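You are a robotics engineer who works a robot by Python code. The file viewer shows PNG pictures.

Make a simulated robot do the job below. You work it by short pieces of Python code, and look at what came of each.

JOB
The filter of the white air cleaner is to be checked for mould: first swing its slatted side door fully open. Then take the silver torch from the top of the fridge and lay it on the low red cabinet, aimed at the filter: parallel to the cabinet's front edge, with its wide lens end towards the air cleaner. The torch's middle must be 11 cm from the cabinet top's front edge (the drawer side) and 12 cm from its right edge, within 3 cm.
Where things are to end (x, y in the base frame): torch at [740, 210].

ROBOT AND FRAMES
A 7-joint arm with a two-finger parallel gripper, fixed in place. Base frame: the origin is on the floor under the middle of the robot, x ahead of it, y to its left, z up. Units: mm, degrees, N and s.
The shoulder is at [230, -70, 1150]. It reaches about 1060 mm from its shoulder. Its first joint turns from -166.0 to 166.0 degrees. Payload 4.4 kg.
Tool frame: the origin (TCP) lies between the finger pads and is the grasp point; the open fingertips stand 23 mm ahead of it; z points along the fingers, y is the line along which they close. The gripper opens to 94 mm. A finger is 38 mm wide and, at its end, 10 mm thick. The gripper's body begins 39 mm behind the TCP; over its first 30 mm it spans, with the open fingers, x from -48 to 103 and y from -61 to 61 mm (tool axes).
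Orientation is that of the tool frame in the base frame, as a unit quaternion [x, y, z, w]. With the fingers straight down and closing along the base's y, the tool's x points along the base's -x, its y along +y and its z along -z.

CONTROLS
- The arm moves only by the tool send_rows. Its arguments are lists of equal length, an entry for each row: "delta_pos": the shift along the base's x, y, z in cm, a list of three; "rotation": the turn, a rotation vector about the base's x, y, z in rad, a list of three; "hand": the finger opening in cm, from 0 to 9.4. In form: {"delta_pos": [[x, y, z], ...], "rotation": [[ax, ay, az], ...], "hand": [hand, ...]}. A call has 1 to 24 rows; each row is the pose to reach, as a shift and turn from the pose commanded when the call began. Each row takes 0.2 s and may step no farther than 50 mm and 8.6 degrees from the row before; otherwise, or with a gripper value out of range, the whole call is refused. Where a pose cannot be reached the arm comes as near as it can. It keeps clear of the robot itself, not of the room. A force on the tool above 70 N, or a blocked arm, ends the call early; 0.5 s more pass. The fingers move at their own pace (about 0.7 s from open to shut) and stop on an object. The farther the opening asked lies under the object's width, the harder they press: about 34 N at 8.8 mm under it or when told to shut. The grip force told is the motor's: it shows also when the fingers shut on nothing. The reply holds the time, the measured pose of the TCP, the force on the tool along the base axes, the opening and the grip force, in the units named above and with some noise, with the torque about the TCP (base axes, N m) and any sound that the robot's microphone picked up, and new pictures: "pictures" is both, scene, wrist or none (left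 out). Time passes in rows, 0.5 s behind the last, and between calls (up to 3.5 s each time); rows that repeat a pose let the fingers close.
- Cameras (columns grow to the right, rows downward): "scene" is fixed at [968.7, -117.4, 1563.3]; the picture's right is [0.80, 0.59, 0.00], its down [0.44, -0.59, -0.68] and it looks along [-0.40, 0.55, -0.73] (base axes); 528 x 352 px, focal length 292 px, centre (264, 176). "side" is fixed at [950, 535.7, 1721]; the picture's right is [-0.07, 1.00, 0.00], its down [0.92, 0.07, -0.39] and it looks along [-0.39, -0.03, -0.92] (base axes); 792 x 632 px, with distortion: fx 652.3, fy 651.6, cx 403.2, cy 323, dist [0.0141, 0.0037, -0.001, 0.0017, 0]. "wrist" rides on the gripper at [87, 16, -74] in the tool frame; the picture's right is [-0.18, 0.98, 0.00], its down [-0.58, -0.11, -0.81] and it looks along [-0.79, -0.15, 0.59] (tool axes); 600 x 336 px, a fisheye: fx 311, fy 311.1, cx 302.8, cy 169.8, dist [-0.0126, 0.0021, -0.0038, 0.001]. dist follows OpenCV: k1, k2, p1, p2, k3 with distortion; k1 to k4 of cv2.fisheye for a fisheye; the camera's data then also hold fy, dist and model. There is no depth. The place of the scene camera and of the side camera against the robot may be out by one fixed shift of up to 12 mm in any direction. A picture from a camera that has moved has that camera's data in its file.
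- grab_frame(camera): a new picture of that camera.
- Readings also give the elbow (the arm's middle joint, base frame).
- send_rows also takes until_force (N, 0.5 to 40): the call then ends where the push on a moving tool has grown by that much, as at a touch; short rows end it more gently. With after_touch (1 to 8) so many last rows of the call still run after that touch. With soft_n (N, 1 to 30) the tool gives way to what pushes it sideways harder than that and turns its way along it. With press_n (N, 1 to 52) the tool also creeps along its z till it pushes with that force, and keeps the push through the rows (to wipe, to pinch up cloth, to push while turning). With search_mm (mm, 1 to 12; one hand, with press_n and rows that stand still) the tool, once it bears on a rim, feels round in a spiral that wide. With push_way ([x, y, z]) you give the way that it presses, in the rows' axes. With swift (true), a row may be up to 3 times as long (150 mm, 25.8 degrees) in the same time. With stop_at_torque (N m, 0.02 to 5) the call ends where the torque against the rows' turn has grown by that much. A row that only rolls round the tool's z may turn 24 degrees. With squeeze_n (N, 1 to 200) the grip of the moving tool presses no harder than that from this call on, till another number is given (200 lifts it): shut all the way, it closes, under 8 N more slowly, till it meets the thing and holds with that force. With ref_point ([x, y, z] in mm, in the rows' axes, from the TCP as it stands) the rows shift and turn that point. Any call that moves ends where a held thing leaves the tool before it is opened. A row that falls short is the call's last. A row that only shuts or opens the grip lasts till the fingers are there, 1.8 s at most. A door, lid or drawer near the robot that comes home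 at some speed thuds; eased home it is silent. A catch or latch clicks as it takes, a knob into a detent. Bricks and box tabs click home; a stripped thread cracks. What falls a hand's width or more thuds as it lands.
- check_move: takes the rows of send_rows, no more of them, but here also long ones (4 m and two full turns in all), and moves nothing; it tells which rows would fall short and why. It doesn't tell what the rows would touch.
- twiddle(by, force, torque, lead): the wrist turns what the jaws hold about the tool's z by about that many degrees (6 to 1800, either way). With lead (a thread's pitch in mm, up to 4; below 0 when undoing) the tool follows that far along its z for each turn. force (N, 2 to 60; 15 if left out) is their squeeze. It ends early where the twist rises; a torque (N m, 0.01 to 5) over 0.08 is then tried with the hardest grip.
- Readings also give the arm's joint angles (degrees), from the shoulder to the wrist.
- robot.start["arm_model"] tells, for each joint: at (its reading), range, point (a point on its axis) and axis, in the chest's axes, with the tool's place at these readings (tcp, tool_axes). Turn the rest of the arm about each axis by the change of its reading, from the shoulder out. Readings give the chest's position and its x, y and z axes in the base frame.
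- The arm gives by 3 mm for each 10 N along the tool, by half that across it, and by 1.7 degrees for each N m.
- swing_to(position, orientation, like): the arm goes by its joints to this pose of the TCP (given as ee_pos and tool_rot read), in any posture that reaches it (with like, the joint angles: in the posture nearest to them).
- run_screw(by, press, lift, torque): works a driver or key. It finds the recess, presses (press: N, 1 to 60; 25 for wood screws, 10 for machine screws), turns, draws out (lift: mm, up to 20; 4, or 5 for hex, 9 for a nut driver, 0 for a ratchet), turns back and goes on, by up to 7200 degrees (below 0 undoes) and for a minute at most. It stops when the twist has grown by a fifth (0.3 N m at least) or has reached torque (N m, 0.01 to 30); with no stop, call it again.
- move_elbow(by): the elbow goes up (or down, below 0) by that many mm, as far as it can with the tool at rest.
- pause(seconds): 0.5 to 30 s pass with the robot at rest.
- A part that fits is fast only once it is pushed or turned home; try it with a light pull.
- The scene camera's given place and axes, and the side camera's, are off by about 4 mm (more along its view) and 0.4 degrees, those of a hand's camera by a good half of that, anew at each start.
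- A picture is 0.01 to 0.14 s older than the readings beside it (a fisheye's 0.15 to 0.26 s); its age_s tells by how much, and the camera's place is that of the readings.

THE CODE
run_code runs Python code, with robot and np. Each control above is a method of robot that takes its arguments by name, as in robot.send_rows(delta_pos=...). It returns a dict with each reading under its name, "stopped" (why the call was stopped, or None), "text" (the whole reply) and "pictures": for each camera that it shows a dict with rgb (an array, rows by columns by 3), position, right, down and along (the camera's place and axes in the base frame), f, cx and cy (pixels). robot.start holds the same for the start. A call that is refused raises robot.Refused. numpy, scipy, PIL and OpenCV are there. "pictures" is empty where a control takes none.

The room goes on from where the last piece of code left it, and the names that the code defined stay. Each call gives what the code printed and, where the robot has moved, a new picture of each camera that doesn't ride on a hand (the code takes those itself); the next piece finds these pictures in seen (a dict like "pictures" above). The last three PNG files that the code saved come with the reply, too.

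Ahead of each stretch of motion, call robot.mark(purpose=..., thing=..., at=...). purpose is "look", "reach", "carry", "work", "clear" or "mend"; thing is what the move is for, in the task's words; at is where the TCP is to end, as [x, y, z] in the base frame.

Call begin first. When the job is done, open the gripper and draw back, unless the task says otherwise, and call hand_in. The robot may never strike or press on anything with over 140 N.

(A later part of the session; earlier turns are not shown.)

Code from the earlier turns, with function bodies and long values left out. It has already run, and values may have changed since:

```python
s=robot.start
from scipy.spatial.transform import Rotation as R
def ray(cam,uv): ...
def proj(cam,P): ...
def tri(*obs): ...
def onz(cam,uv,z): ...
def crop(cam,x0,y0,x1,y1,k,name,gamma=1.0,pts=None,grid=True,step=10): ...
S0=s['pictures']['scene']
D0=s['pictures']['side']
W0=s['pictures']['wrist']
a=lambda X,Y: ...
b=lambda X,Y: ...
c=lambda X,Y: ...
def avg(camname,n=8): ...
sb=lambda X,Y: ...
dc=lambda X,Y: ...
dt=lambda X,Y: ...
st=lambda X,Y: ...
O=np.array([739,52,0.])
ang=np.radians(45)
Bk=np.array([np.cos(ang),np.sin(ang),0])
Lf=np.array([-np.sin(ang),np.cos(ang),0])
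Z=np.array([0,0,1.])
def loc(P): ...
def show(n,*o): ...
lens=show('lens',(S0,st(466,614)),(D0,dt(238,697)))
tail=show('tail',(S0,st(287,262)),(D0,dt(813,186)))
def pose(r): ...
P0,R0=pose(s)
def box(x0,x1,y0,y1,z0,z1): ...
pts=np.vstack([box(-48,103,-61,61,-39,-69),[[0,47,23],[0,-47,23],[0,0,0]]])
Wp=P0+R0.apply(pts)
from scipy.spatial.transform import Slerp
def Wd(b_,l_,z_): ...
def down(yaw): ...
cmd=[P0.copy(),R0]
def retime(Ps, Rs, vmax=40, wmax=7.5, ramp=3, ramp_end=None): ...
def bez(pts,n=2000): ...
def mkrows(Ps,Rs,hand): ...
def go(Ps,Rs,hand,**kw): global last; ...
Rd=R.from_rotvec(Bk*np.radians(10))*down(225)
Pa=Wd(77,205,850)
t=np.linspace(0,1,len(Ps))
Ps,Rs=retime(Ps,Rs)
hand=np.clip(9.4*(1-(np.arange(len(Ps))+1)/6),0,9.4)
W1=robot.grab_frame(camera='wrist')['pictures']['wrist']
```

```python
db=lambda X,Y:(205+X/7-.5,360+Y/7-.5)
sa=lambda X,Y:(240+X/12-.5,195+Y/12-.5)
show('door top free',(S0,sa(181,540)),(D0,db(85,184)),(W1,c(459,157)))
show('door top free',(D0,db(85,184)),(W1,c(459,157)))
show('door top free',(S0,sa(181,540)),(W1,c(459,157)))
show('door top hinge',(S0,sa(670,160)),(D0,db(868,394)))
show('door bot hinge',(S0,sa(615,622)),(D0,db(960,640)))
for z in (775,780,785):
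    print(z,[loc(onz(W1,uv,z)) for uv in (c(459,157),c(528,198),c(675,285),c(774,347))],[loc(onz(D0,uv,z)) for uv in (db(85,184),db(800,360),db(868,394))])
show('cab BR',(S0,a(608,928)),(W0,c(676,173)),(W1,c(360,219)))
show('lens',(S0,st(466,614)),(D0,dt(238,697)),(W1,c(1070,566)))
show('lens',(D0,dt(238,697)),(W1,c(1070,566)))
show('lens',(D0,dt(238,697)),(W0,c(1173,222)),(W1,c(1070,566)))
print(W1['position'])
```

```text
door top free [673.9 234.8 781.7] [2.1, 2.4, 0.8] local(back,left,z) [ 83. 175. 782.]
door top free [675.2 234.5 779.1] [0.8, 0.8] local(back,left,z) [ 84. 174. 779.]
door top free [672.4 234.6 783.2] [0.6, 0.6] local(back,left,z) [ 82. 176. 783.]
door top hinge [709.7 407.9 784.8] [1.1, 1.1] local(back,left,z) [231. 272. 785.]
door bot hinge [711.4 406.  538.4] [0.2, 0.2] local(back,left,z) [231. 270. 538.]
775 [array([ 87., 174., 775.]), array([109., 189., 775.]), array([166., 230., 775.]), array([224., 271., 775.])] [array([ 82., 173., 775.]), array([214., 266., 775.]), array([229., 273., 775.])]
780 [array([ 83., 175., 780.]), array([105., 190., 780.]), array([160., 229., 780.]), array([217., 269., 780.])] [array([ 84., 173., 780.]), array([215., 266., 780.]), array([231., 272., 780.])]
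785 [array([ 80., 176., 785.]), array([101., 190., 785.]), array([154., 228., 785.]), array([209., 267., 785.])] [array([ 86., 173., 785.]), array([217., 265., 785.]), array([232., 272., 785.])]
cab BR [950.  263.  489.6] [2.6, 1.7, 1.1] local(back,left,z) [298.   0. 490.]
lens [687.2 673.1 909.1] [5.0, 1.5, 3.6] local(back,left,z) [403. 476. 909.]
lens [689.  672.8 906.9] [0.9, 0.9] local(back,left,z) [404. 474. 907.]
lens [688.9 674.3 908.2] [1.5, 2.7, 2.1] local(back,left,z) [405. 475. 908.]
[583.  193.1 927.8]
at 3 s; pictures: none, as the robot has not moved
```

```python
H=np.array([231,271.])
def tcp_phi(phi,z=782):
    f=np.radians(phi);d=np.array([-np.cos(f),-np.sin(f)]);n=np.array([np.sin(f),-np.cos(f)])
    rc=np.interp(phi,[30,80],[160,152])
    q=H+rc*d-n*(3+19*abs(n[0])+10*np.hypot(n[1],0.1))
    return Wd(q[0],q[1],z)
print(loc(tcp_phi(28)))
phis=[30,33,37,42,48,54,60,66,71,75,78,80]
Ps=np.array([Wd(76,207,840),Wd(75,209,820),tcp_phi(28,798),tcp_phi(28.3,785)]+[tcp_phi(p) for p in phis])
Rs=R.concatenate([Rd]*len(Ps))
print(robot.check_move(**mkrows(Ps,Rs,0))['text'])
robot.mark(purpose='work',thing="air cleaner's slatted side door",at=tcp_phi(110).round().tolist())
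r=go(Ps,Rs,0)
W2=robot.grab_frame(camera='wrist')['pictures']['wrist']
crop(W2,0,0,600,336,2,'c.png',0.8,step=20)
```

```text
[ 80. 214. 782.]
every row is in reach
clock: 7.0
ee_pos: [776.6, 267.5, 783.4]
tool_rot: [-0.38, 0.921, 0.081, -0.033]
contact_force: [0.8, 0.2, 1.0]
moment: [-0.02, 0.0, -0.01]
grip_width: 0.0
gripper_force: 26.1
joint angles: [-20.4, 64.8, 12.4, 91.2, -3.9, 27.8, -15.3]
elbow: [636.2, 92.6, 1311.6]
joints allow a turn about the tool's z of: [240.0, -200.0]
chest position: [232.0, -0.1, 1149.2]
chest axes: [[1.0, 0.0, -0.0016], [0.0, 1.0, -0.0003], [0.0016, 0.0003, 1.0]]
stopped: None local [179. 126. 783.]
at 7 s; pictures: scene, side, c.png
```

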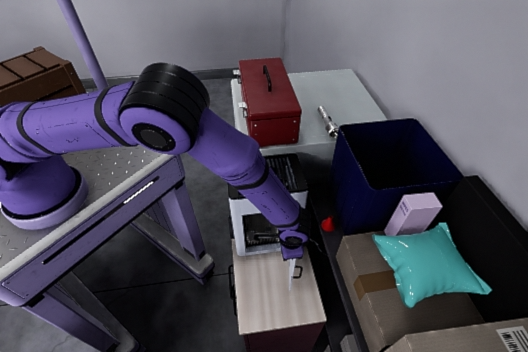

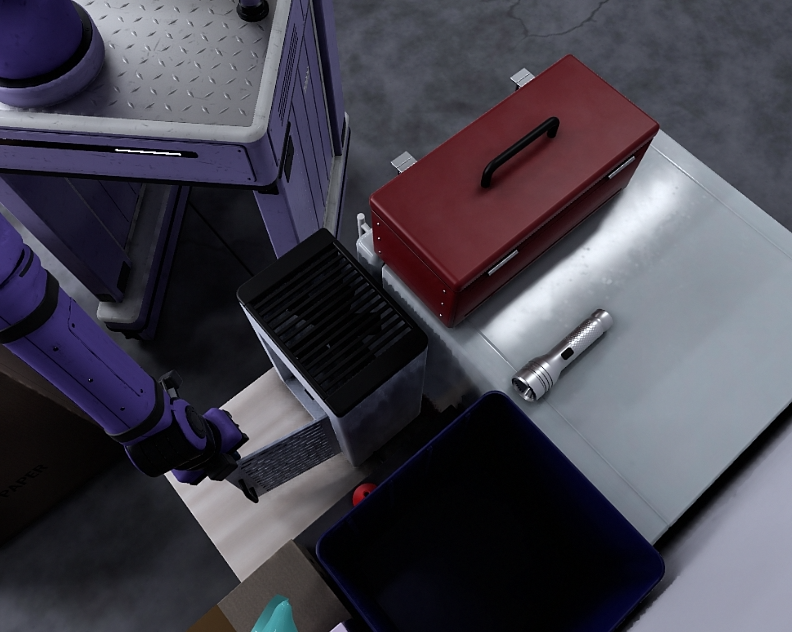

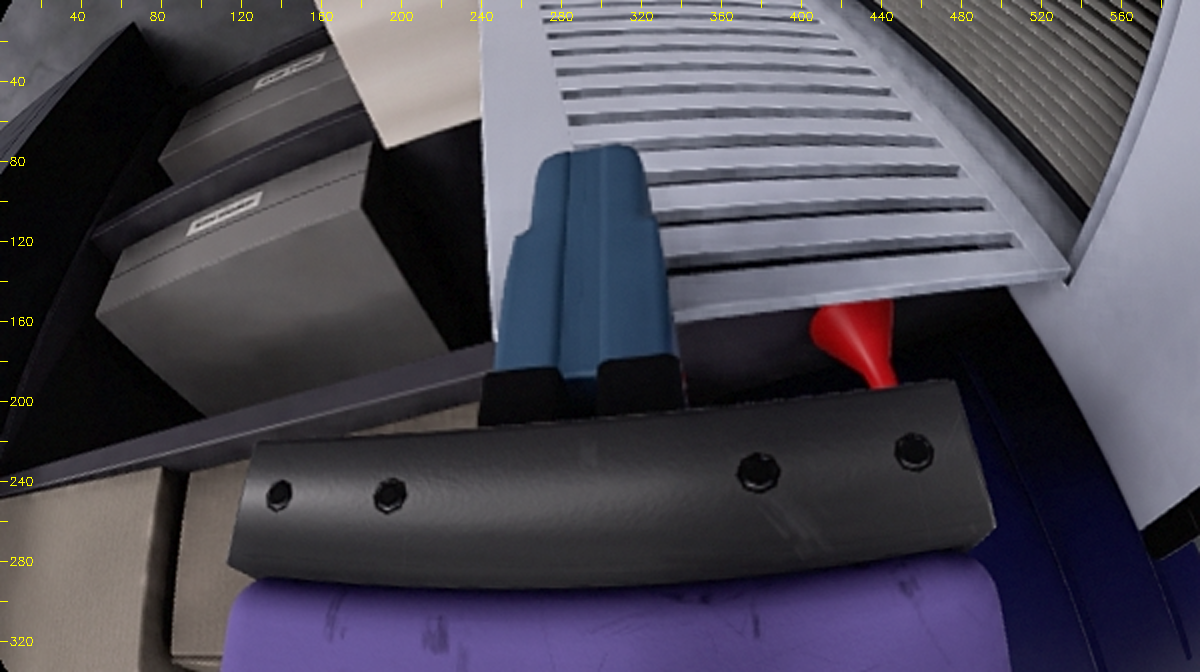

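```python
phis=80+np.cumsum([1.5]*5+[1.2]+[1.0]*18)
Ps=np.array([tcp_phi(p) for p in phis]);Rs=R.concatenate([Rd]*len(Ps))
print(phis[-1])
r=go(Ps,Rs,0,until_force=3.0)
def phi_of(P):
    g=np.arange(60,130,0.1);return g[np.argmin([np.linalg.norm((tcp_phi(p)-P)[:2]) for p in g])]
print('phi',phi_of(np.array(r['ee_pos'])))
W3=robot.grab_frame(camera='wrist')['pictures']['wrist']
crop(W3,0,0,600,336,2,'c.png',0.8,step=20)
```

```text
106.7
clock: 12.2
ee_pos: [831.1, 311.9, 783.5]
tool_rot: [-0.381, 0.921, 0.08, -0.033]
contact_force: [-0.4, 0.2, 0.2]
moment: [-0.05, 0.05, 0.01]
grip_width: 0.0
gripper_force: 26.3
joint angles: [-22.6, 69.9, 12.5, 76.6, -3.7, 37.0, -14.6]
elbow: [641.9, 113.5, 1272.4]
joints allow a turn about the tool's z of: [230.0, -190.0]
chest position: [232.0, 0.0, 1149.2]
chest axes: [[1.0, 0.0, -0.0016], [0.0, 1.0, -0.0004], [0.0016, 0.0004, 1.0]]
stopped: None local [249. 119. 784.]
phi 105.70000000000064
at 12 s; pictures: scene, side, c.png
```

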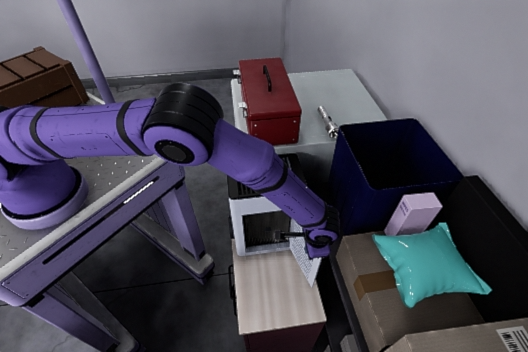

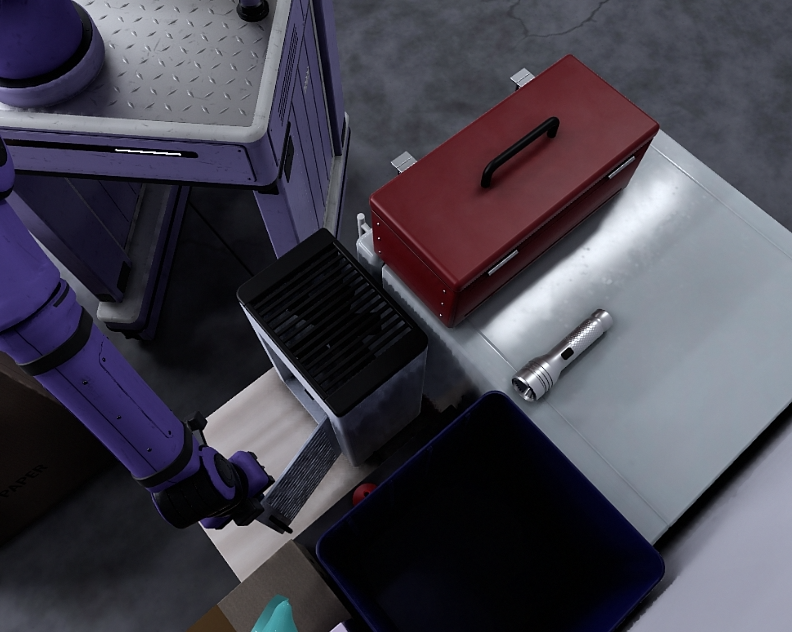

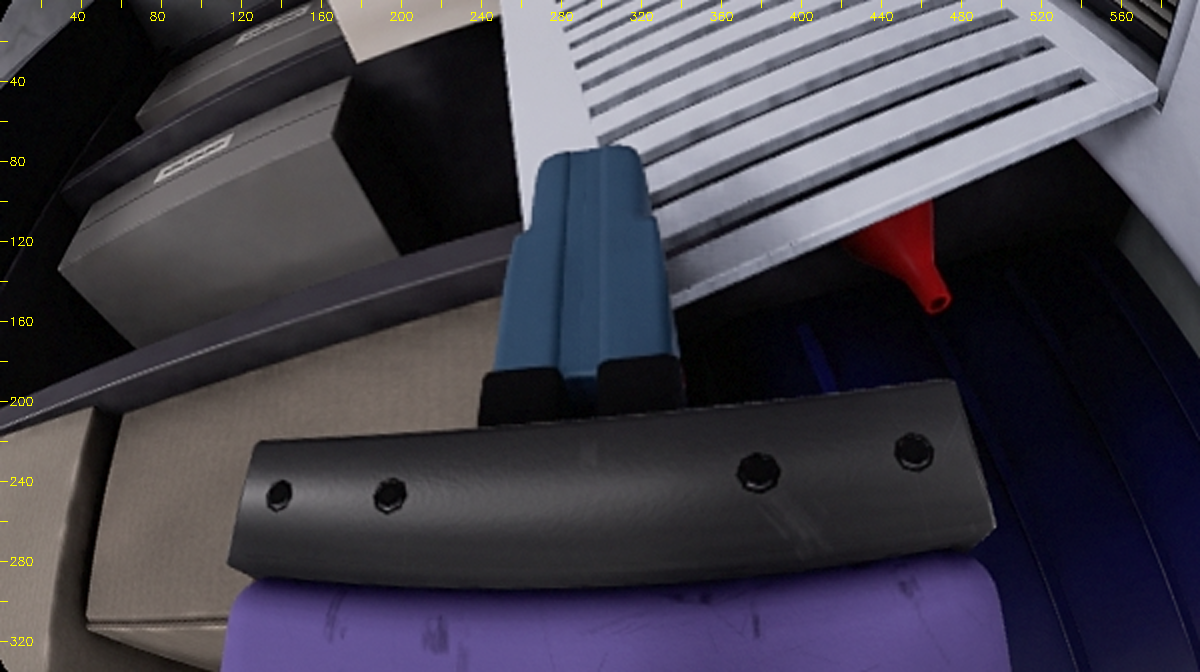

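```python
D3=seen['side'];S3=seen['scene']
crop(D3,220,400,380,570,6,'a.png',0.55,step=5)
crop(S3,270,190,370,310,9,'b.png',0.55,step=5)
print([loc(onz(W3,uv,781)) for uv in (c(680,297),c(900,200),c(1155,94))])
print([loc(onz(W2,uv,781)) for uv in (c(680,313),c(1062,269))])
print([loc(onz(W3,uv,680)) for uv in (c(510,256),c(300,316),c(5,428))])
show('funnel',(W3,c(936,301)),(D0,b(680,853)))
```

```text
[array([257., 133., 781.]), array([244., 180., 781.]), array([226., 254., 781.])]
[array([192., 140., 781.]), array([215., 252., 781.])]
[array([328.,  83., 680.]), array([326., -14., 680.]), array([ 328., -281.,  680.])]
funnel [814.  470.1 737.1] [2.4, 2.4] local(back,left,z) [349. 243. 737.]
at 12 s; pictures: a.png, b.png
```

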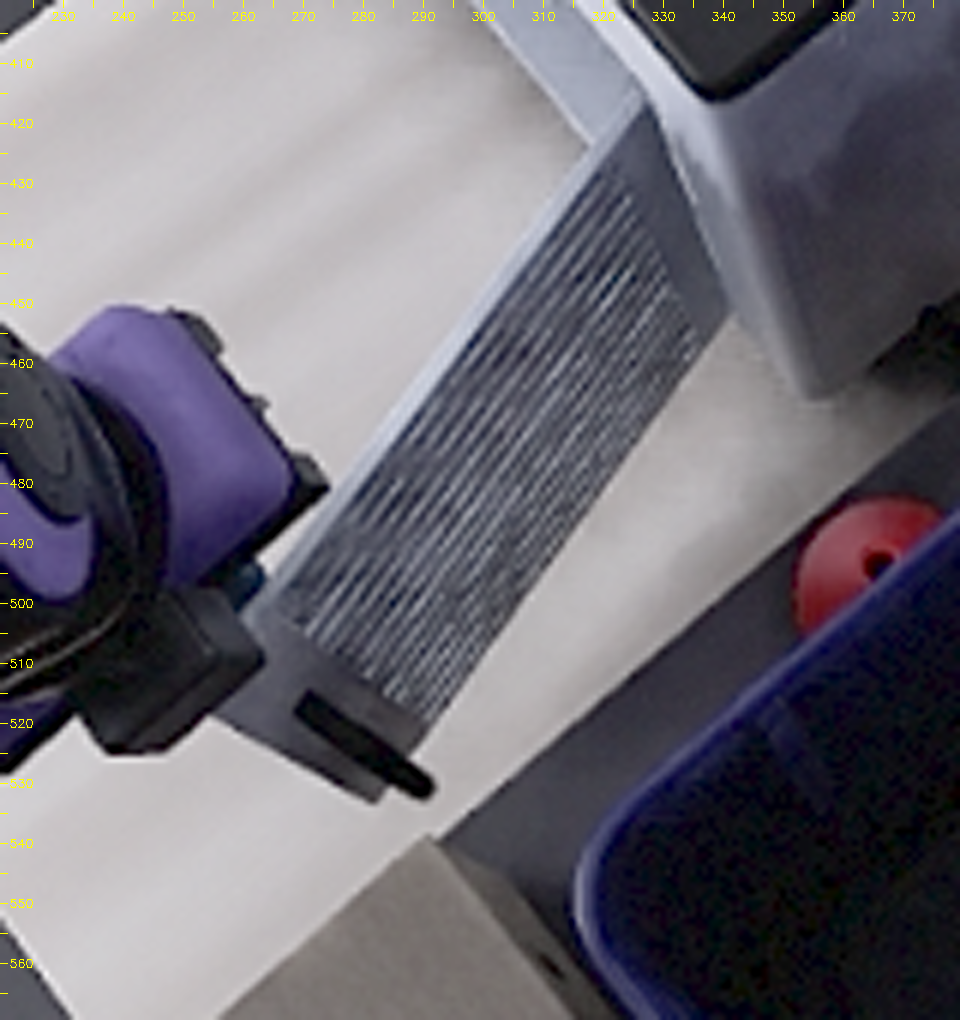

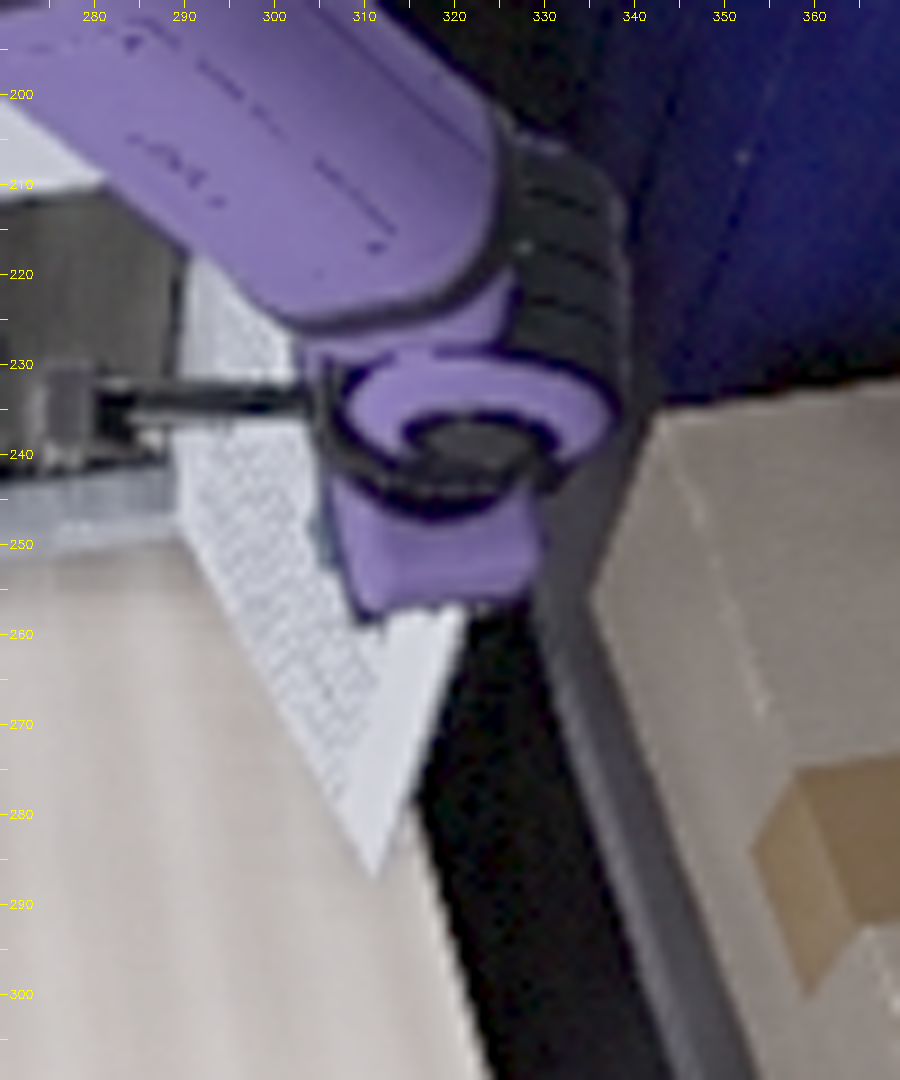

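```python
show('door bot free',(S3,(270+373/9-.5,190+878/9-.5)),(D3,(220+376/6-.5,400+802/6-.5)))
print('handle',loc(onz(D3,(220+430/6-.5,400+792/6-.5),622)))
phis=106.7+np.cumsum([0.6]*16)
Ps=np.array([tcp_phi(p) for p in phis]);Rs=R.concatenate([Rd]*len(Ps))
r=go(Ps,Rs,0,until_force=2.5)
print('phi',phi_of(np.array(r['ee_pos'])))
W4=robot.grab_frame(camera='wrist')['pictures']['wrist']
crop(W4,0,0,600,336,2,'c.png',0.8,step=20)
```

```text
door bot free [857.7 317.2 530. ] [2.4, 2.4] local(back,left,z) [271. 104. 530.]
handle [297. 122. 622.]
clock: 13.2
ee_pos: [831.2, 311.9, 783.4]
tool_rot: [-0.38, 0.921, 0.081, -0.033]
contact_force: [-0.6, -0.1, -0.1]
moment: [-0.01, 0.05, 0.0]
grip_width: 0.0
gripper_force: 26.5
joint angles: [-22.6, 69.9, 12.5, 76.5, -3.7, 37.0, -14.6]
elbow: [641.9, 113.5, 1272.4]
joints allow a turn about the tool's z of: [230.0, -190.0]
chest position: [232.0, 0.0, 1149.2]
chest axes: [[1.0, 0.0, -0.0016], [0.0, 1.0, -0.0004], [0.0016, 0.0004, 1.0]]
stopped in row 2: the force on the tool changed by as much as was asked; the commanded pose now lies on the row's line, as far along as the tool got
stopped: stopped in row 2: the force on the tool changed by as much as was asked; the commanded pose now lies on the row's line, as far along as the tool got local [249. 119. 783.]
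phi 105.80000000000065
at 13 s; pictures: scene, side, c.png
```

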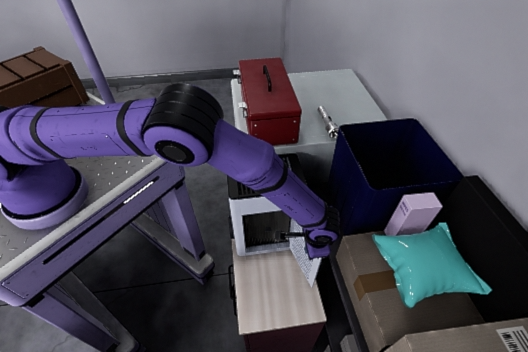

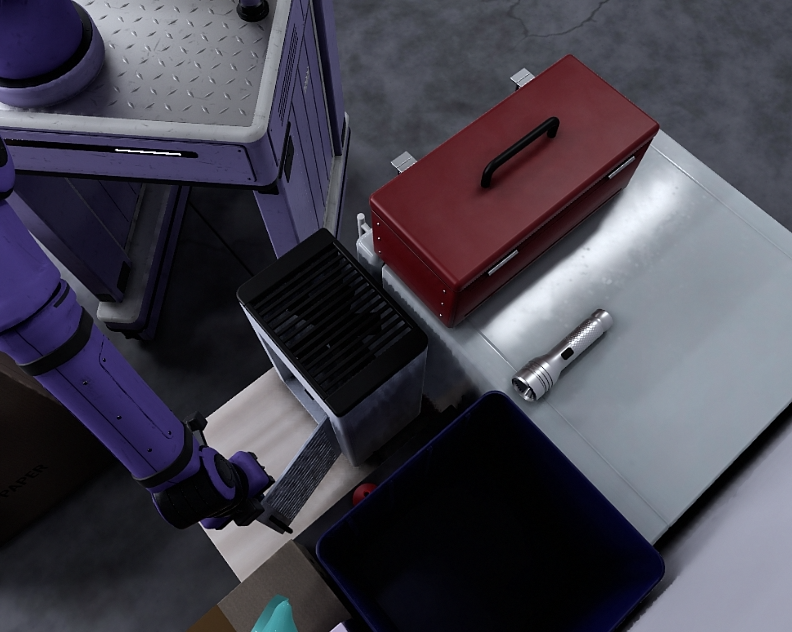

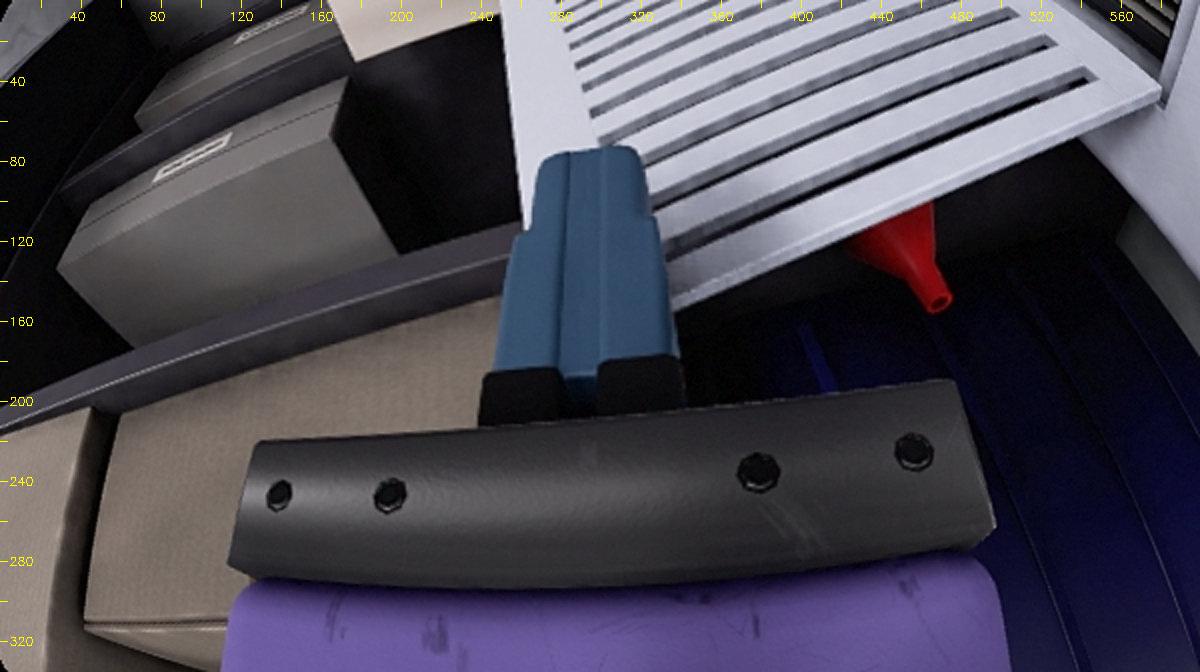

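```python
base=tcp_phi(106.7)
phis=106.7+np.cumsum([0.6]*12)
Ps=np.array([cmd[0]+tcp_phi(p)-base for p in phis]);Rs=R.concatenate([cmd[1]]*len(Ps))
r=go(Ps,Rs,0,until_force=4.5)
print('phi',phi_of(np.array(r['ee_pos'])))
W5=robot.grab_frame(camera='wrist')['pictures']['wrist']
crop(W5,0,0,600,336,2,'c.png',0.8,step=20)
```

```text
clock: 14.2
ee_pos: [831.6, 311.9, 784.0]
tool_rot: [-0.38, 0.921, 0.08, -0.034]
contact_force: [-1.2, -1.4, 0.1]
moment: [-0.05, 0.0, 0.02]
grip_width: 0.0
gripper_force: 26.4
joint angles: [-22.6, 69.9, 12.4, 76.5, -3.8, 37.2, -14.6]
elbow: [641.9, 113.5, 1272.4]
joints allow a turn about the tool's z of: [230.0, -190.0]
chest position: [232.1, 0.0, 1149.2]
chest axes: [[1.0, 0.0001, -0.0016], [-0.0001, 1.0, -0.0004], [0.0016, 0.0004, 1.0]]
stopped in row 3: the force on the tool changed by as much as was asked; the commanded pose now lies on the row's line, as far along as the tool got
stopped: stopped in row 3: the force on the tool changed by as much as was asked; the commanded pose now lies on the row's line, as far along as the tool got local [249. 118. 784.]
phi 105.90000000000066
at 14 s; pictures: scene, side, c.png
```

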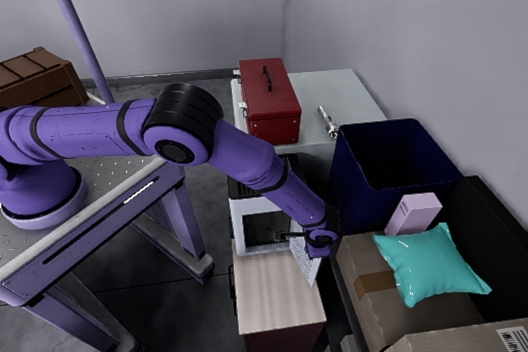

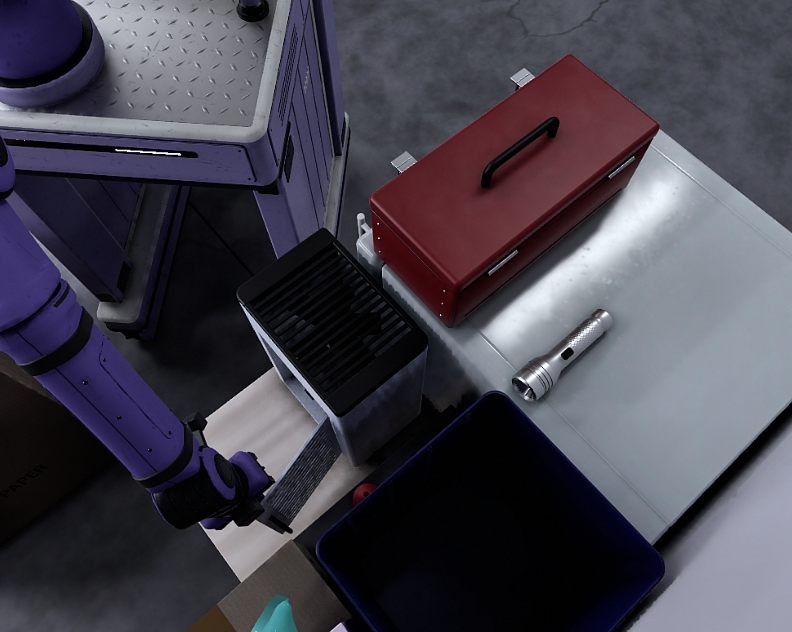

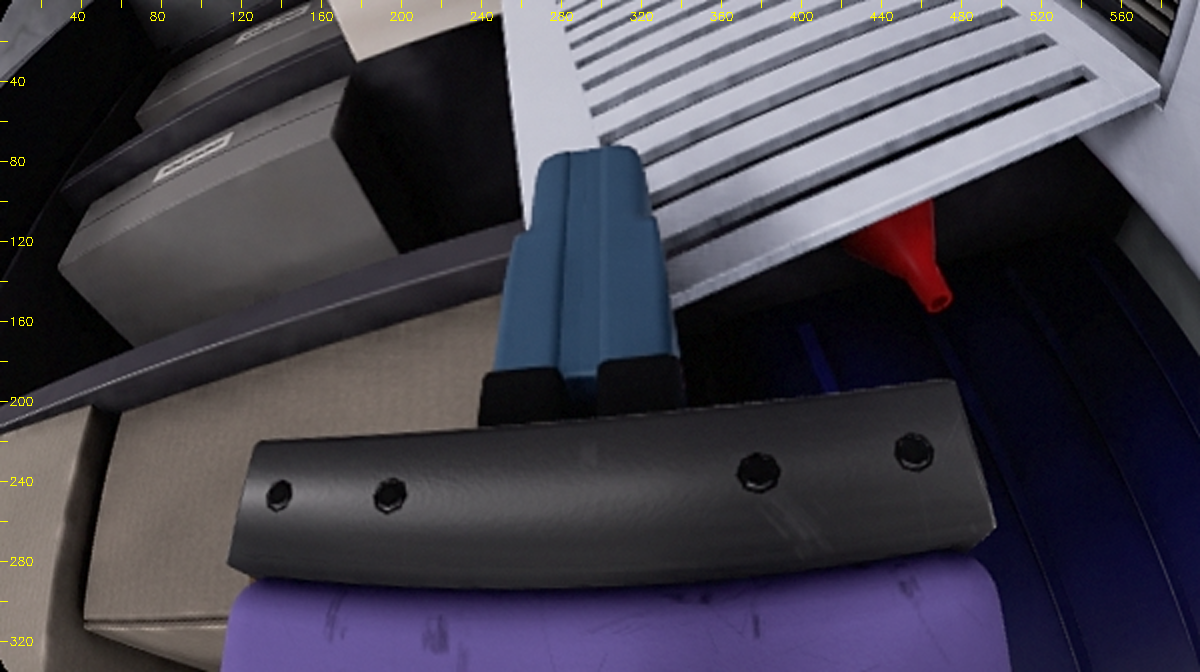

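```python
from scipy.optimize import least_squares
am=s['arm_model'];CH=np.array([232,0,1149.2]);CA=np.array([[1.0, 0.0001, -0.0016], [-0.0001, 1.0, -0.0004], [0.0016, 0.0004, 1.0]]).T
def fk(q):
    Rm=np.eye(3);t=np.zeros(3);pts=[]
    for i in range(7):
        p=np.array(am['point'][i]);ax=np.array(am['axis'][i]);ax/=np.linalg.norm(ax)
        pts.append(Rm@p+t)
        Ri=R.from_rotvec(ax*np.radians(q[i]-am['at'][i])).as_matrix()
        t=t+Rm@(p-Ri@p);Rm=Rm@Ri
    return CH+CA@(Rm@np.array(am['tcp'])+t),R.from_matrix(CA@Rm@np.array(am['tool_axes']).T),CH+np.array(pts)@CA.T
print(fk(r['joint angles'])[0],r['ee_pos'])
def ik(P,Rr,q0,j3=5):
    def f(q):
        p,rr,_=fk(q);return np.r_[p-P,300*(rr*Rr.inv()).as_rotvec(),0.3*(q[2]-j3)]
    o=least_squares(f,q0,bounds=np.array(am['range']).T);return o.x,np.linalg.norm(o.fun[:6])
boxes={'toolbox':((105,462,890),(277,828,1034)),'tb handle':((185,575,1030),(200,715,1068)),'bin':((383,148,680),(655,430,992)),'ac':((18,270,490),(268,445,877)),'box':((338,-120,680),(650,130,820)),'door':((226,98,535),(280,272,783))}
def locf(P): P=np.atleast_2d(P)-O;return np.stack([P@Bk,P@Lf,P[:,2]],1)
def dbox(P,bx): Q=locf(P);return np.linalg.norm(np.maximum(0,np.maximum(np.array(bx[0])-Q,Q-np.array(bx[1]))),axis=1)
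gp=np.vstack([box(-30,30,-48,48,-39,-100),box(-48,-30,-20,20,-55,-100),box(72,103,0,32,-60,-95),box(-19,19,-38,38,23,-39)])
def clear(q):
    p,rr,pts=fk(q)
    u=(pts[4]-pts[5]);u/=np.linalg.norm(u);sv=np.linspace(0,414,40)
    fa=pts[5]+sv[:,None]*u;rad=np.interp(sv,[0,40,60,190,220,414],[52,42,37,40,48,60])
    G=p+rr.apply(gp)
    return {k:(round(float((dbox(fa,bx)-rad).min())),round(float(dbox(G,bx).min()))) for k,bx in boxes.items()}
for roll,pitch in [(0,0),(5,10),(8,0),(8,10),(8,15),(10,5),(10,10),(12,5),(12,10),(15,5),(15,10),(20,7)]:
    Rg=R.from_rotvec(-Lf*np.radians(roll))*R.from_rotvec(Bk*np.radians(pitch))*down(135)
    q,e=ik(Wd(400,568,917),Rg,[-63,70,5,45,0,50,108])
    cl=clear(q)
    print(roll,pitch,[round(float(Rg.apply([0,0,1])@v),2) for v in (Bk,Lf)],q.round(0),round(e,1),{k:cl[k] for k in ('toolbox','tb handle','bin')})
```

```text
[831.18669769 310.94849556 784.08306295] [831.6, 311.9, 784.0]
0 0 [0.0, 0.0] [-64.  88.   5.  11.  -5.  80. 110.] 11.6 {'toolbox': (41, 64), 'tb handle': (52, 141), 'bin': (116, 86)}
5 10 [0.09, 0.17] [-61.  80.   5.  29.   4.  63. 105.] 0.0 {'toolbox': (52, 66), 'tb handle': (82, 144), 'bin': (94, 75)}
8 0 [0.14, 0.0] [-64.  81.   5.  28.  -8.  64. 112.] 0.0 {'toolbox': (51, 62), 'tb handle': (63, 140), 'bin': (119, 90)}
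8 10 [0.14, 0.17] [-61.  78.   5.  35.   3.  57. 105.] 0.0 {'toolbox': (53, 61), 'tb handle': (84, 139), 'bin': (93, 75)}
8 15 [0.13, 0.26] [-60.  77.   5.  37.   9.  55. 100.] 0.0 {'toolbox': (52, 61), 'tb handle': (93, 139), 'bin': (80, 67)}
10 5 [0.17, 0.09] [-63.  77.   5.  36.  -4.  56. 110.] 0.0 {'toolbox': (50, 58), 'tb handle': (74, 137), 'bin': (106, 85)}
10 10 [0.17, 0.17] [-61.  76.   5.  38.   2.  53. 105.] 0.0 {'toolbox': (50, 58), 'tb handle': (83, 136), 'bin': (93, 75)}
12 5 [0.21, 0.09] [-63.  76.   5.  39.  -5.  53. 110.] 0.0 {'toolbox': (47, 55), 'tb handle': (74, 134), 'bin': (106, 85)}
12 10 [0.2, 0.17] [-61.  75.   5.  41.   2.  50. 105.] 0.0 {'toolbox': (46, 54), 'tb handle': (83, 133), 'bin': (93, 75)}
15 5 [0.26, 0.09] [-63.  74.   5.  43.  -6.  47. 111.] 0.0 {'toolbox': (40, 50), 'tb handle': (72, 130), 'bin': (106, 84)}
15 10 [0.25, 0.17] [-61.  73.   5.  45.   1.  45. 106.] 0.0 {'toolbox': (39, 50), 'tb handle': (80, 129), 'bin': (93, 75)}
20 7 [0.34, 0.12] [-62.  71.   5.  49.  -7.  38. 111.] 0.0 {'toolbox': (27, 43), 'tb handle': (69, 124), 'bin': (101, 81)}
at 14 s; pictures: none, as the robot has not moved
```

```python
Rg=R.from_rotvec(-Lf*np.radians(9))*R.from_rotvec(Bk*np.radians(3))*down(135.5)
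Pg=Wd(401,571,918)-0*Z
zg=Rg.apply([0,0,1]);Ppre=Pg-zg*62
Ps=bez([cmd[0],Wd(205,112,800),Wd(240,130,1080),Wd(230,200,1120),Wd(330,430,1130),Wd(390,565,1160),Ppre-zg*90,Ppre])
sl=np.r_[0,np.cumsum(np.linalg.norm(np.diff(Ps,axis=0),axis=1))]
u=np.clip((sl-70)/(sl[-1]-70-60),0,1);u=0.5*u+0.5*(3*u**2-2*u**3)
Rs=Slerp([0,1],R.concatenate([cmd[1],Rg]))(u)
Ps,Rs=retime(Ps,Rs,vmax=45,wmax=8,ramp=3,ramp_end=2)
hand=np.clip((np.arange(len(Ps))-6)*0.6,0,4.8)
print(len(Ps),robot.check_move(**mkrows(Ps,Rs,hand))['text'])
q=np.array(r['joint angles'])
for i in range(len(Ps)):
    q,e=ik(Ps[i],Rs[i],q,j3=10);print(loc(Ps[i]),q.round(0),round(e,1),{k:min(v) for k,v in clear(q).items() if min(v)<80})
```

```text
20 every row is in reach
[242. 117. 792.] [-24.  68.  10.  78.   0.  37. -17.] 0.0 {'box': 53, 'door': 0}
[235. 118. 812.] [-23.  66.  10.  81.   1.  37. -18.] 0.0 {'box': 70, 'door': 13}
[231. 121. 845.] [-24.  62.  10.  84.   1.  38. -17.] 0.0 {'door': 34}
[230. 130. 888.] [-24.  58.  10.  86.   2.  39. -14.] 0.0 {'door': 76}
[232. 142. 929.] [-25.  54.  10.  87.   3.  41.  -8.] 0.0 {}
[237. 161. 969.] [-27.  50.  10.  88.   4.  43.  -1.] 0.0 {}
[ 244.  184. 1005.] [-29.  47.  10.  88.   4.  44.   8.] 0.0 {}
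[ 253.  214. 1037.] [-31.  45.  10.  87.   4.  46.  17.] 0.0 {}
[ 264.  247. 1062.] [-34.  43.  10.  86.   3.  47.  28.] 0.0 {}
[ 277.  284. 1082.] [-37.  43.  10.  83.   2.  49.  40.] 0.0 {}
[ 291.  323. 1097.] [-41.  43.  10.  80.   1.  50.  52.] 0.0 {}
[ 306.  363. 1107.] [-44.  45.  10.  76.  -1.  52.  64.] 0.0 {}
[ 321.  404. 1113.] [-48.  47.  10.  71.  -3.  54.  75.] 0.0 {'toolbox': 75}
[ 337.  444. 1114.] [-51.  49.  10.  66.  -5.  56.  86.] 0.0 {'toolbox': 57}
[ 353.  485. 1109.] [-55.  53.  10.  59.  -7.  59.  95.] 0.0 {'toolbox': 60}
[ 368.  523. 1094.] [-58.  58.  10.  51.  -8.  62. 103.] 0.0 {'toolbox': 63}
[ 380.  552. 1064.] [-60.  63.  10.  44. -10.  63. 110.] 0.0 {'toolbox': 68}
[ 386.  564. 1022.] [-61.  68.  10.  41. -11.  62. 113.] 0.0 {'toolbox': 59}
[389. 567. 993.] [-61.  70.  10.  40. -11.  61. 113.] 0.0 {'toolbox': 58}
[391. 568. 979.] [-61.  72.  10.  39. -11.  61. 113.] 0.0 {'toolbox': 60}
at 14 s; pictures: scene, side
```

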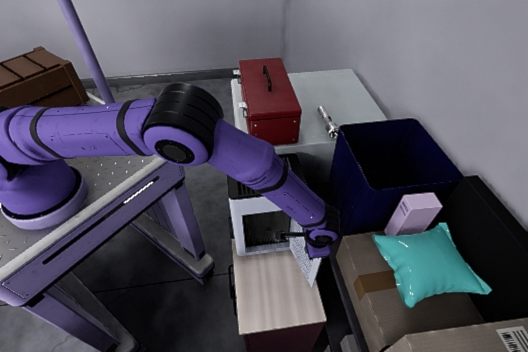

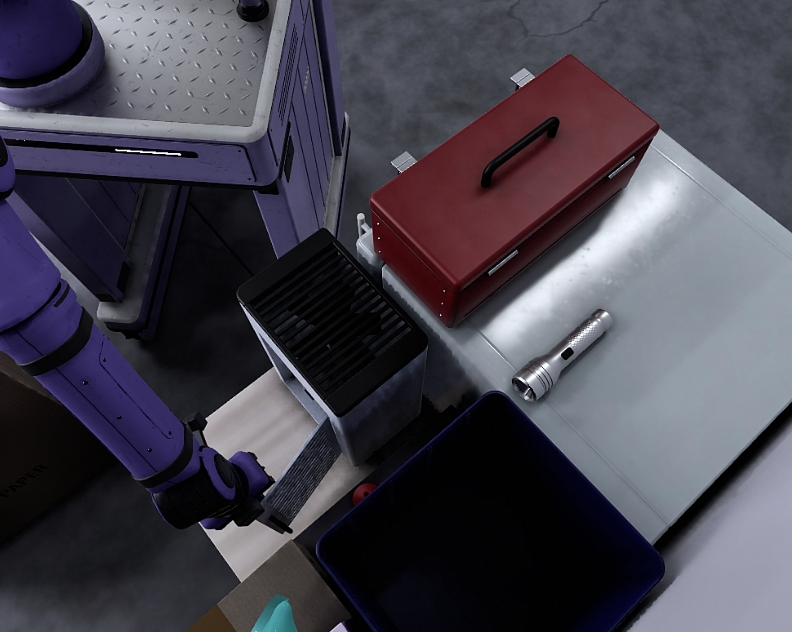

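```python
robot.mark(purpose='reach',thing='silver torch',at=Pg.round().tolist())
r=go(Ps,Rs,hand)
W6=robot.grab_frame(camera='wrist')['pictures']['wrist']
crop(W6,0,0,600,336,2,'c.png',0.9,step=20,pts=proj(W6,[Wd(403,475,909),Wd(402,571,906),Wd(407,544,924)]))
```

```text
clock: 19.3
ee_pos: [614.8, 730.3, 979.0]
tool_rot: [0.373, 0.924, 0.081, 0.008]
contact_force: [0.5, 0.6, 0.5]
moment: [-0.02, -0.01, 0.0]
grip_width: 48.0
gripper_force: 0.1
joint angles: [-68.1, 71.8, -11.8, 38.9, 12.2, 60.7, 104.1]
elbow: [408.6, 347.7, 1257.8]
joints allow a turn about the tool's z of: [70.0, -290.0]
chest position: [230.9, 0.7, 1149.3]
chest axes: [[1.0, 0.0, -0.0012], [0.0, 1.0, -0.0011], [0.0012, 0.0011, 1.0]]
stopped: None local [392. 567. 979.]
at 19 s; pictures: scene, side, c.png
```

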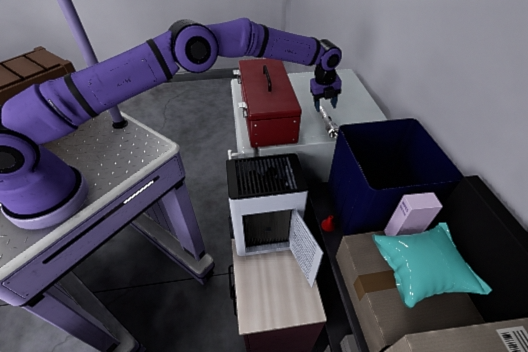

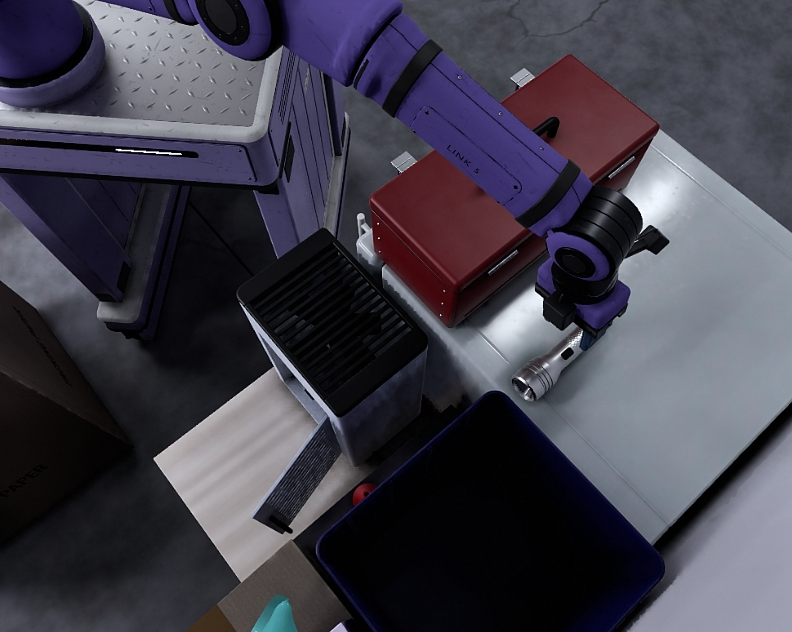

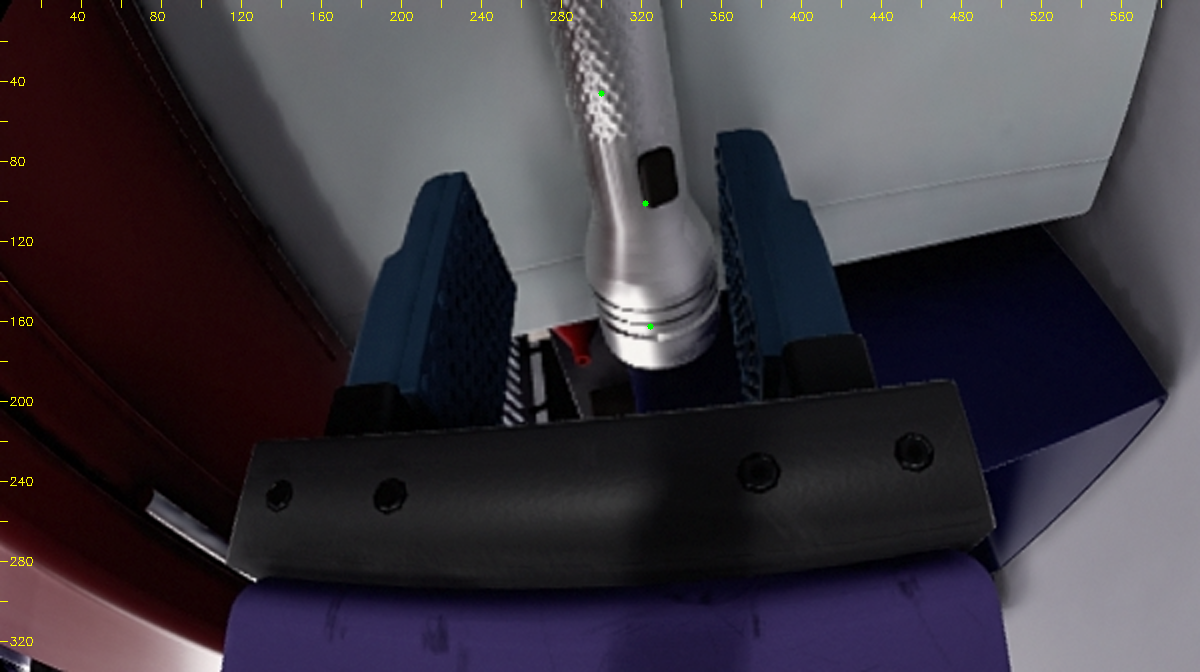

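```python
D6=seen['side'];S6=seen['scene']
show('switch',(D0,dt(541,446)),(W6,c(658,177)))
show('switch',(W1,c(1138,545)),(W6,c(658,177)))
show('switch',(S0,st(420,395)),(W6,c(658,177)))
show('funnel',(W3,c(936,301)),(W6,c(584,359)))
show('bin BL',(D0,dc(1453,565)),(W6,c(1165,395)))
# cylinder fit on body silhouettes
sil=[(D0,dt(440,416)),(D0,dt(540,326)),(D0,dt(660,213)),(D0,dt(530,541)),(D0,dt(660,419)),(D0,dt(780,309)),
     (W6,c(551,4)),(W6,c(569,90)),(W6,c(589,185)),(W6,c(661,4)),(W6,c(674,90)),(W6,c(685,180))]
def res(x):
    A=Wd(x[0],520,x[1]+2);B=Wd(x[2],620,x[1]-2);d=(B-A)/np.linalg.norm(B-A);o_=[]
    for cam,uv in sil:
        o,v=ray(cam,uv);n=np.cross(d,v);n/=np.linalg.norm(n);o_.append(abs((o-A)@n)-x[3])
    return o_
o=least_squares(res,[402,906,402,14]);print(o.x,np.round(o.fun,1))
silh=[(D0,dt(185,585)),(D0,dt(270,500)),(D0,dt(345,757)),(D0,dt(430,683)),(W6,c(587,262)),(W6,c(714,250)),(W6,c(601,325)),(W6,c(720,300))]
def resh(x):
    A=Wd(x[0],490,x[1]);d=Lf;o_=[]
    for cam,uv in silh:
        o,v=ray(cam,uv);n=np.cross(d,v);n/=np.linalg.norm(n);o_.append(abs((o-A)@n)-x[2])
    return o_
o=least_squares(resh,[402,909,21]);print(o.x,np.round(o.fun,1))
for z in (880,885,890,895,900):
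    print(z,'seam',[loc(onz(W6,uv,z))[:2] for uv in (c(550,265),c(850,200),c(1108,158))],[loc(onz(D0,uv,z))[:2] for uv in (dt(120,505),dt(500,880),dc(1465,437))])
crop(W6,240,0,400,200,5,'c.png',0.9,step=10)
P6,R6=pose(r)
crop(D6,510,220,680,410,6,'a.png',0.7,pts=proj(D6,P6+R6.apply(box(-19,19,24,34,23,23))))
```

```text
switch [640.6 729.3 919.9] [2.7, 2.7] local(back,left,z) [409. 549. 920.]
switch [642.9 730.9 918.6] [0.0, 0.0] local(back,left,z) [412. 548. 919.]
switch [638.1 733.2 924.9] [1.0, 1.0] local(back,left,z) [410. 553. 925.]
funnel [816.2 474.9 732.8] [1.6, 1.6] local(back,left,z) [354. 244. 733.]
bin BL [898.6 809.3 980.2] [0.8, 0.8] local(back,left,z) [648. 423. 980.]
[405.34545989 930.53116015 405.02269047  12.72358118] [ 0.7  1.1  2.3  1.4  0.5 -0.  -2.1 -1.4 -0.6 -0.6 -0.6 -0.8]
[405.14860665 925.67200539  20.15955593] [ 1.1  2.6  0.3  0.6 -2.3 -0.9 -1.4 -0. ]
880 seam [array([371., 490.]), array([494., 491.]), array([650., 491.])] [array([358., 495.]), array([458., 496.]), array([640., 495.])]
885 seam [array([371., 495.]), array([491., 495.]), array([643., 496.])] [array([358., 493.]), array([458., 495.]), array([639., 493.])]
890 seam [array([372., 499.]), array([488., 500.]), array([636., 500.])] [array([359., 491.]), array([458., 493.]), array([638., 491.])]
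895 seam [array([373., 504.]), array([486., 504.]), array([629., 504.])] [array([360., 489.]), array([458., 491.]), array([637., 489.])]
900 seam [array([373., 508.]), array([483., 509.]), array([622., 509.])] [array([361., 488.]), array([459., 489.]), array([636., 488.])]
at 19 s; pictures: c.png, a.png
```

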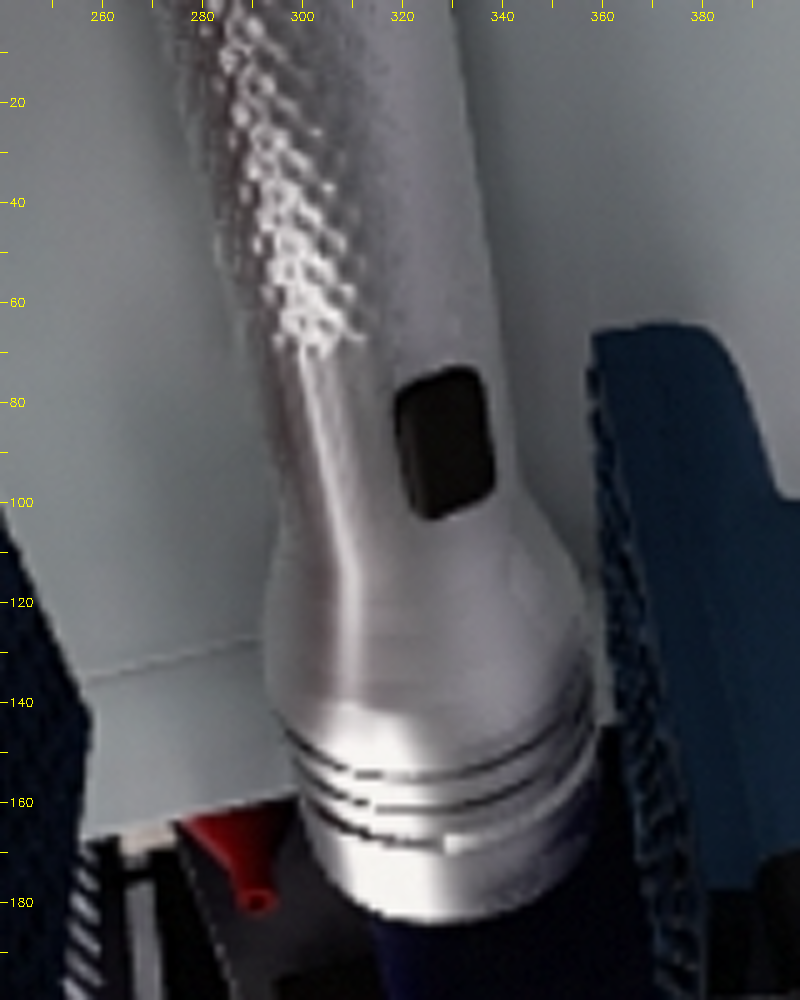

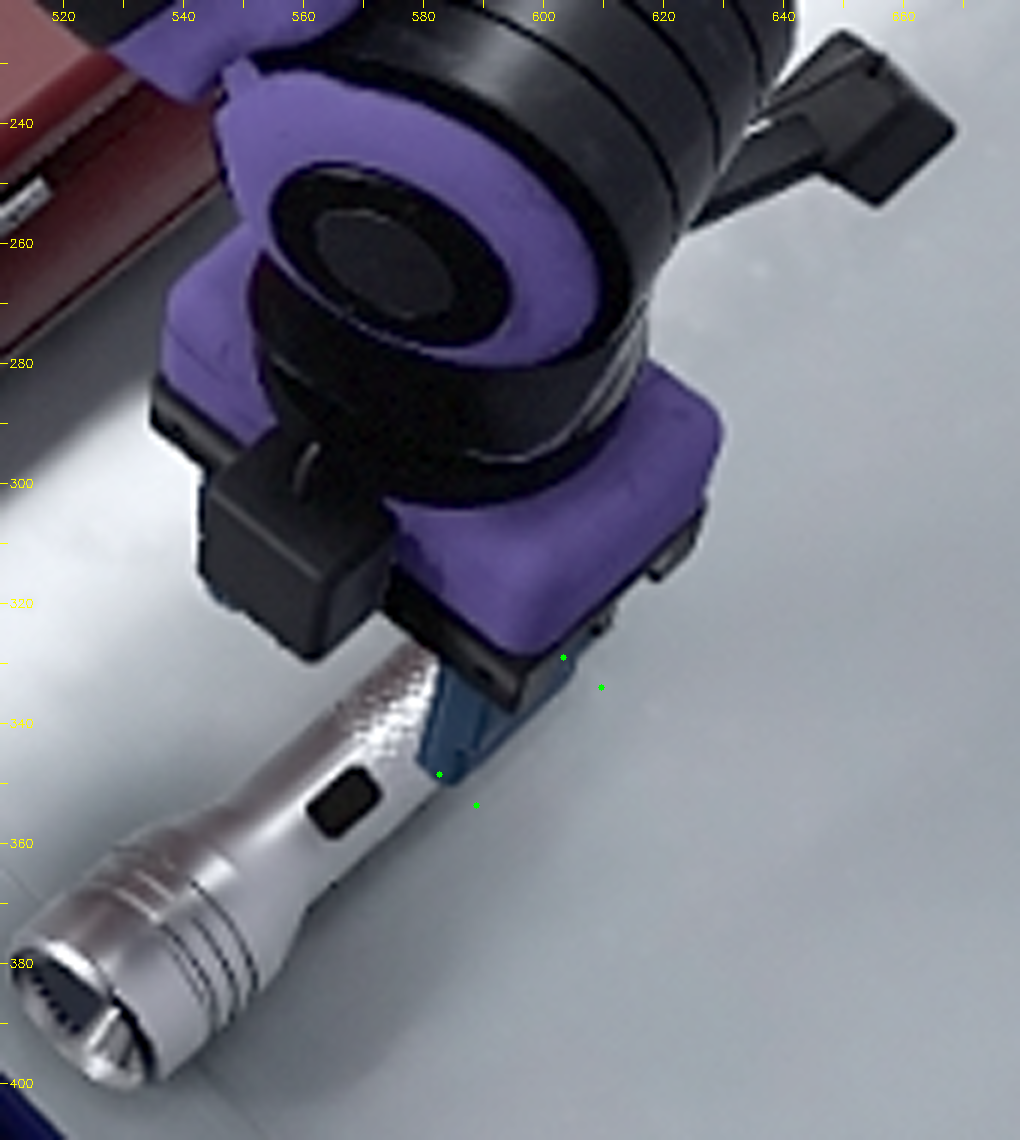

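```python
Ax=Wd(404,577,903)
Pg=Ax-zg*12.5
fr=np.array([0.12,0.35,0.6,0.8,0.92,0.98,1.0,1.0])
Ps=cmd[0]+fr[:,None]*(Pg-cmd[0]);Rs=R.concatenate([Rg]*len(Ps))
hand=[4.8,4.8,4.4,4.4,4.4,4.4,4.4,1.6]
print(robot.check_move(**mkrows(Ps,Rs,hand))['text'])
robot.mark(purpose='reach',thing='silver torch',at=Pg.round().tolist())
r=go(Ps,Rs,hand)
W7=robot.grab_frame(camera='wrist')['pictures']['wrist']
crop(W7,0,0,600,336,2,'c.png',0.9,step=20)
```

```text
every row is in reach
clock: 21.6
ee_pos: [615.9, 745.5, 916.9]
tool_rot: [0.377, 0.923, 0.079, 0.009]
contact_force: [-0.4, 0.9, 1.0]
moment: [-0.03, 0.0, -0.01]
grip_width: 28.7
gripper_force: 34.3
joint angles: [-67.5, 81.0, -11.8, 27.8, 12.2, 62.6, 106.2]
elbow: [418.1, 359.6, 1184.0]
joints allow a turn about the tool's z of: [70.0, -290.0]
chest position: [230.9, 0.8, 1149.3]
chest axes: [[1.0, 0.0, -0.0012], [0.0, 1.0, -0.0011], [0.0012, 0.0011, 1.0]]
stopped: None local [403. 577. 917.]
at 22 s; pictures: scene, side, c.png
```

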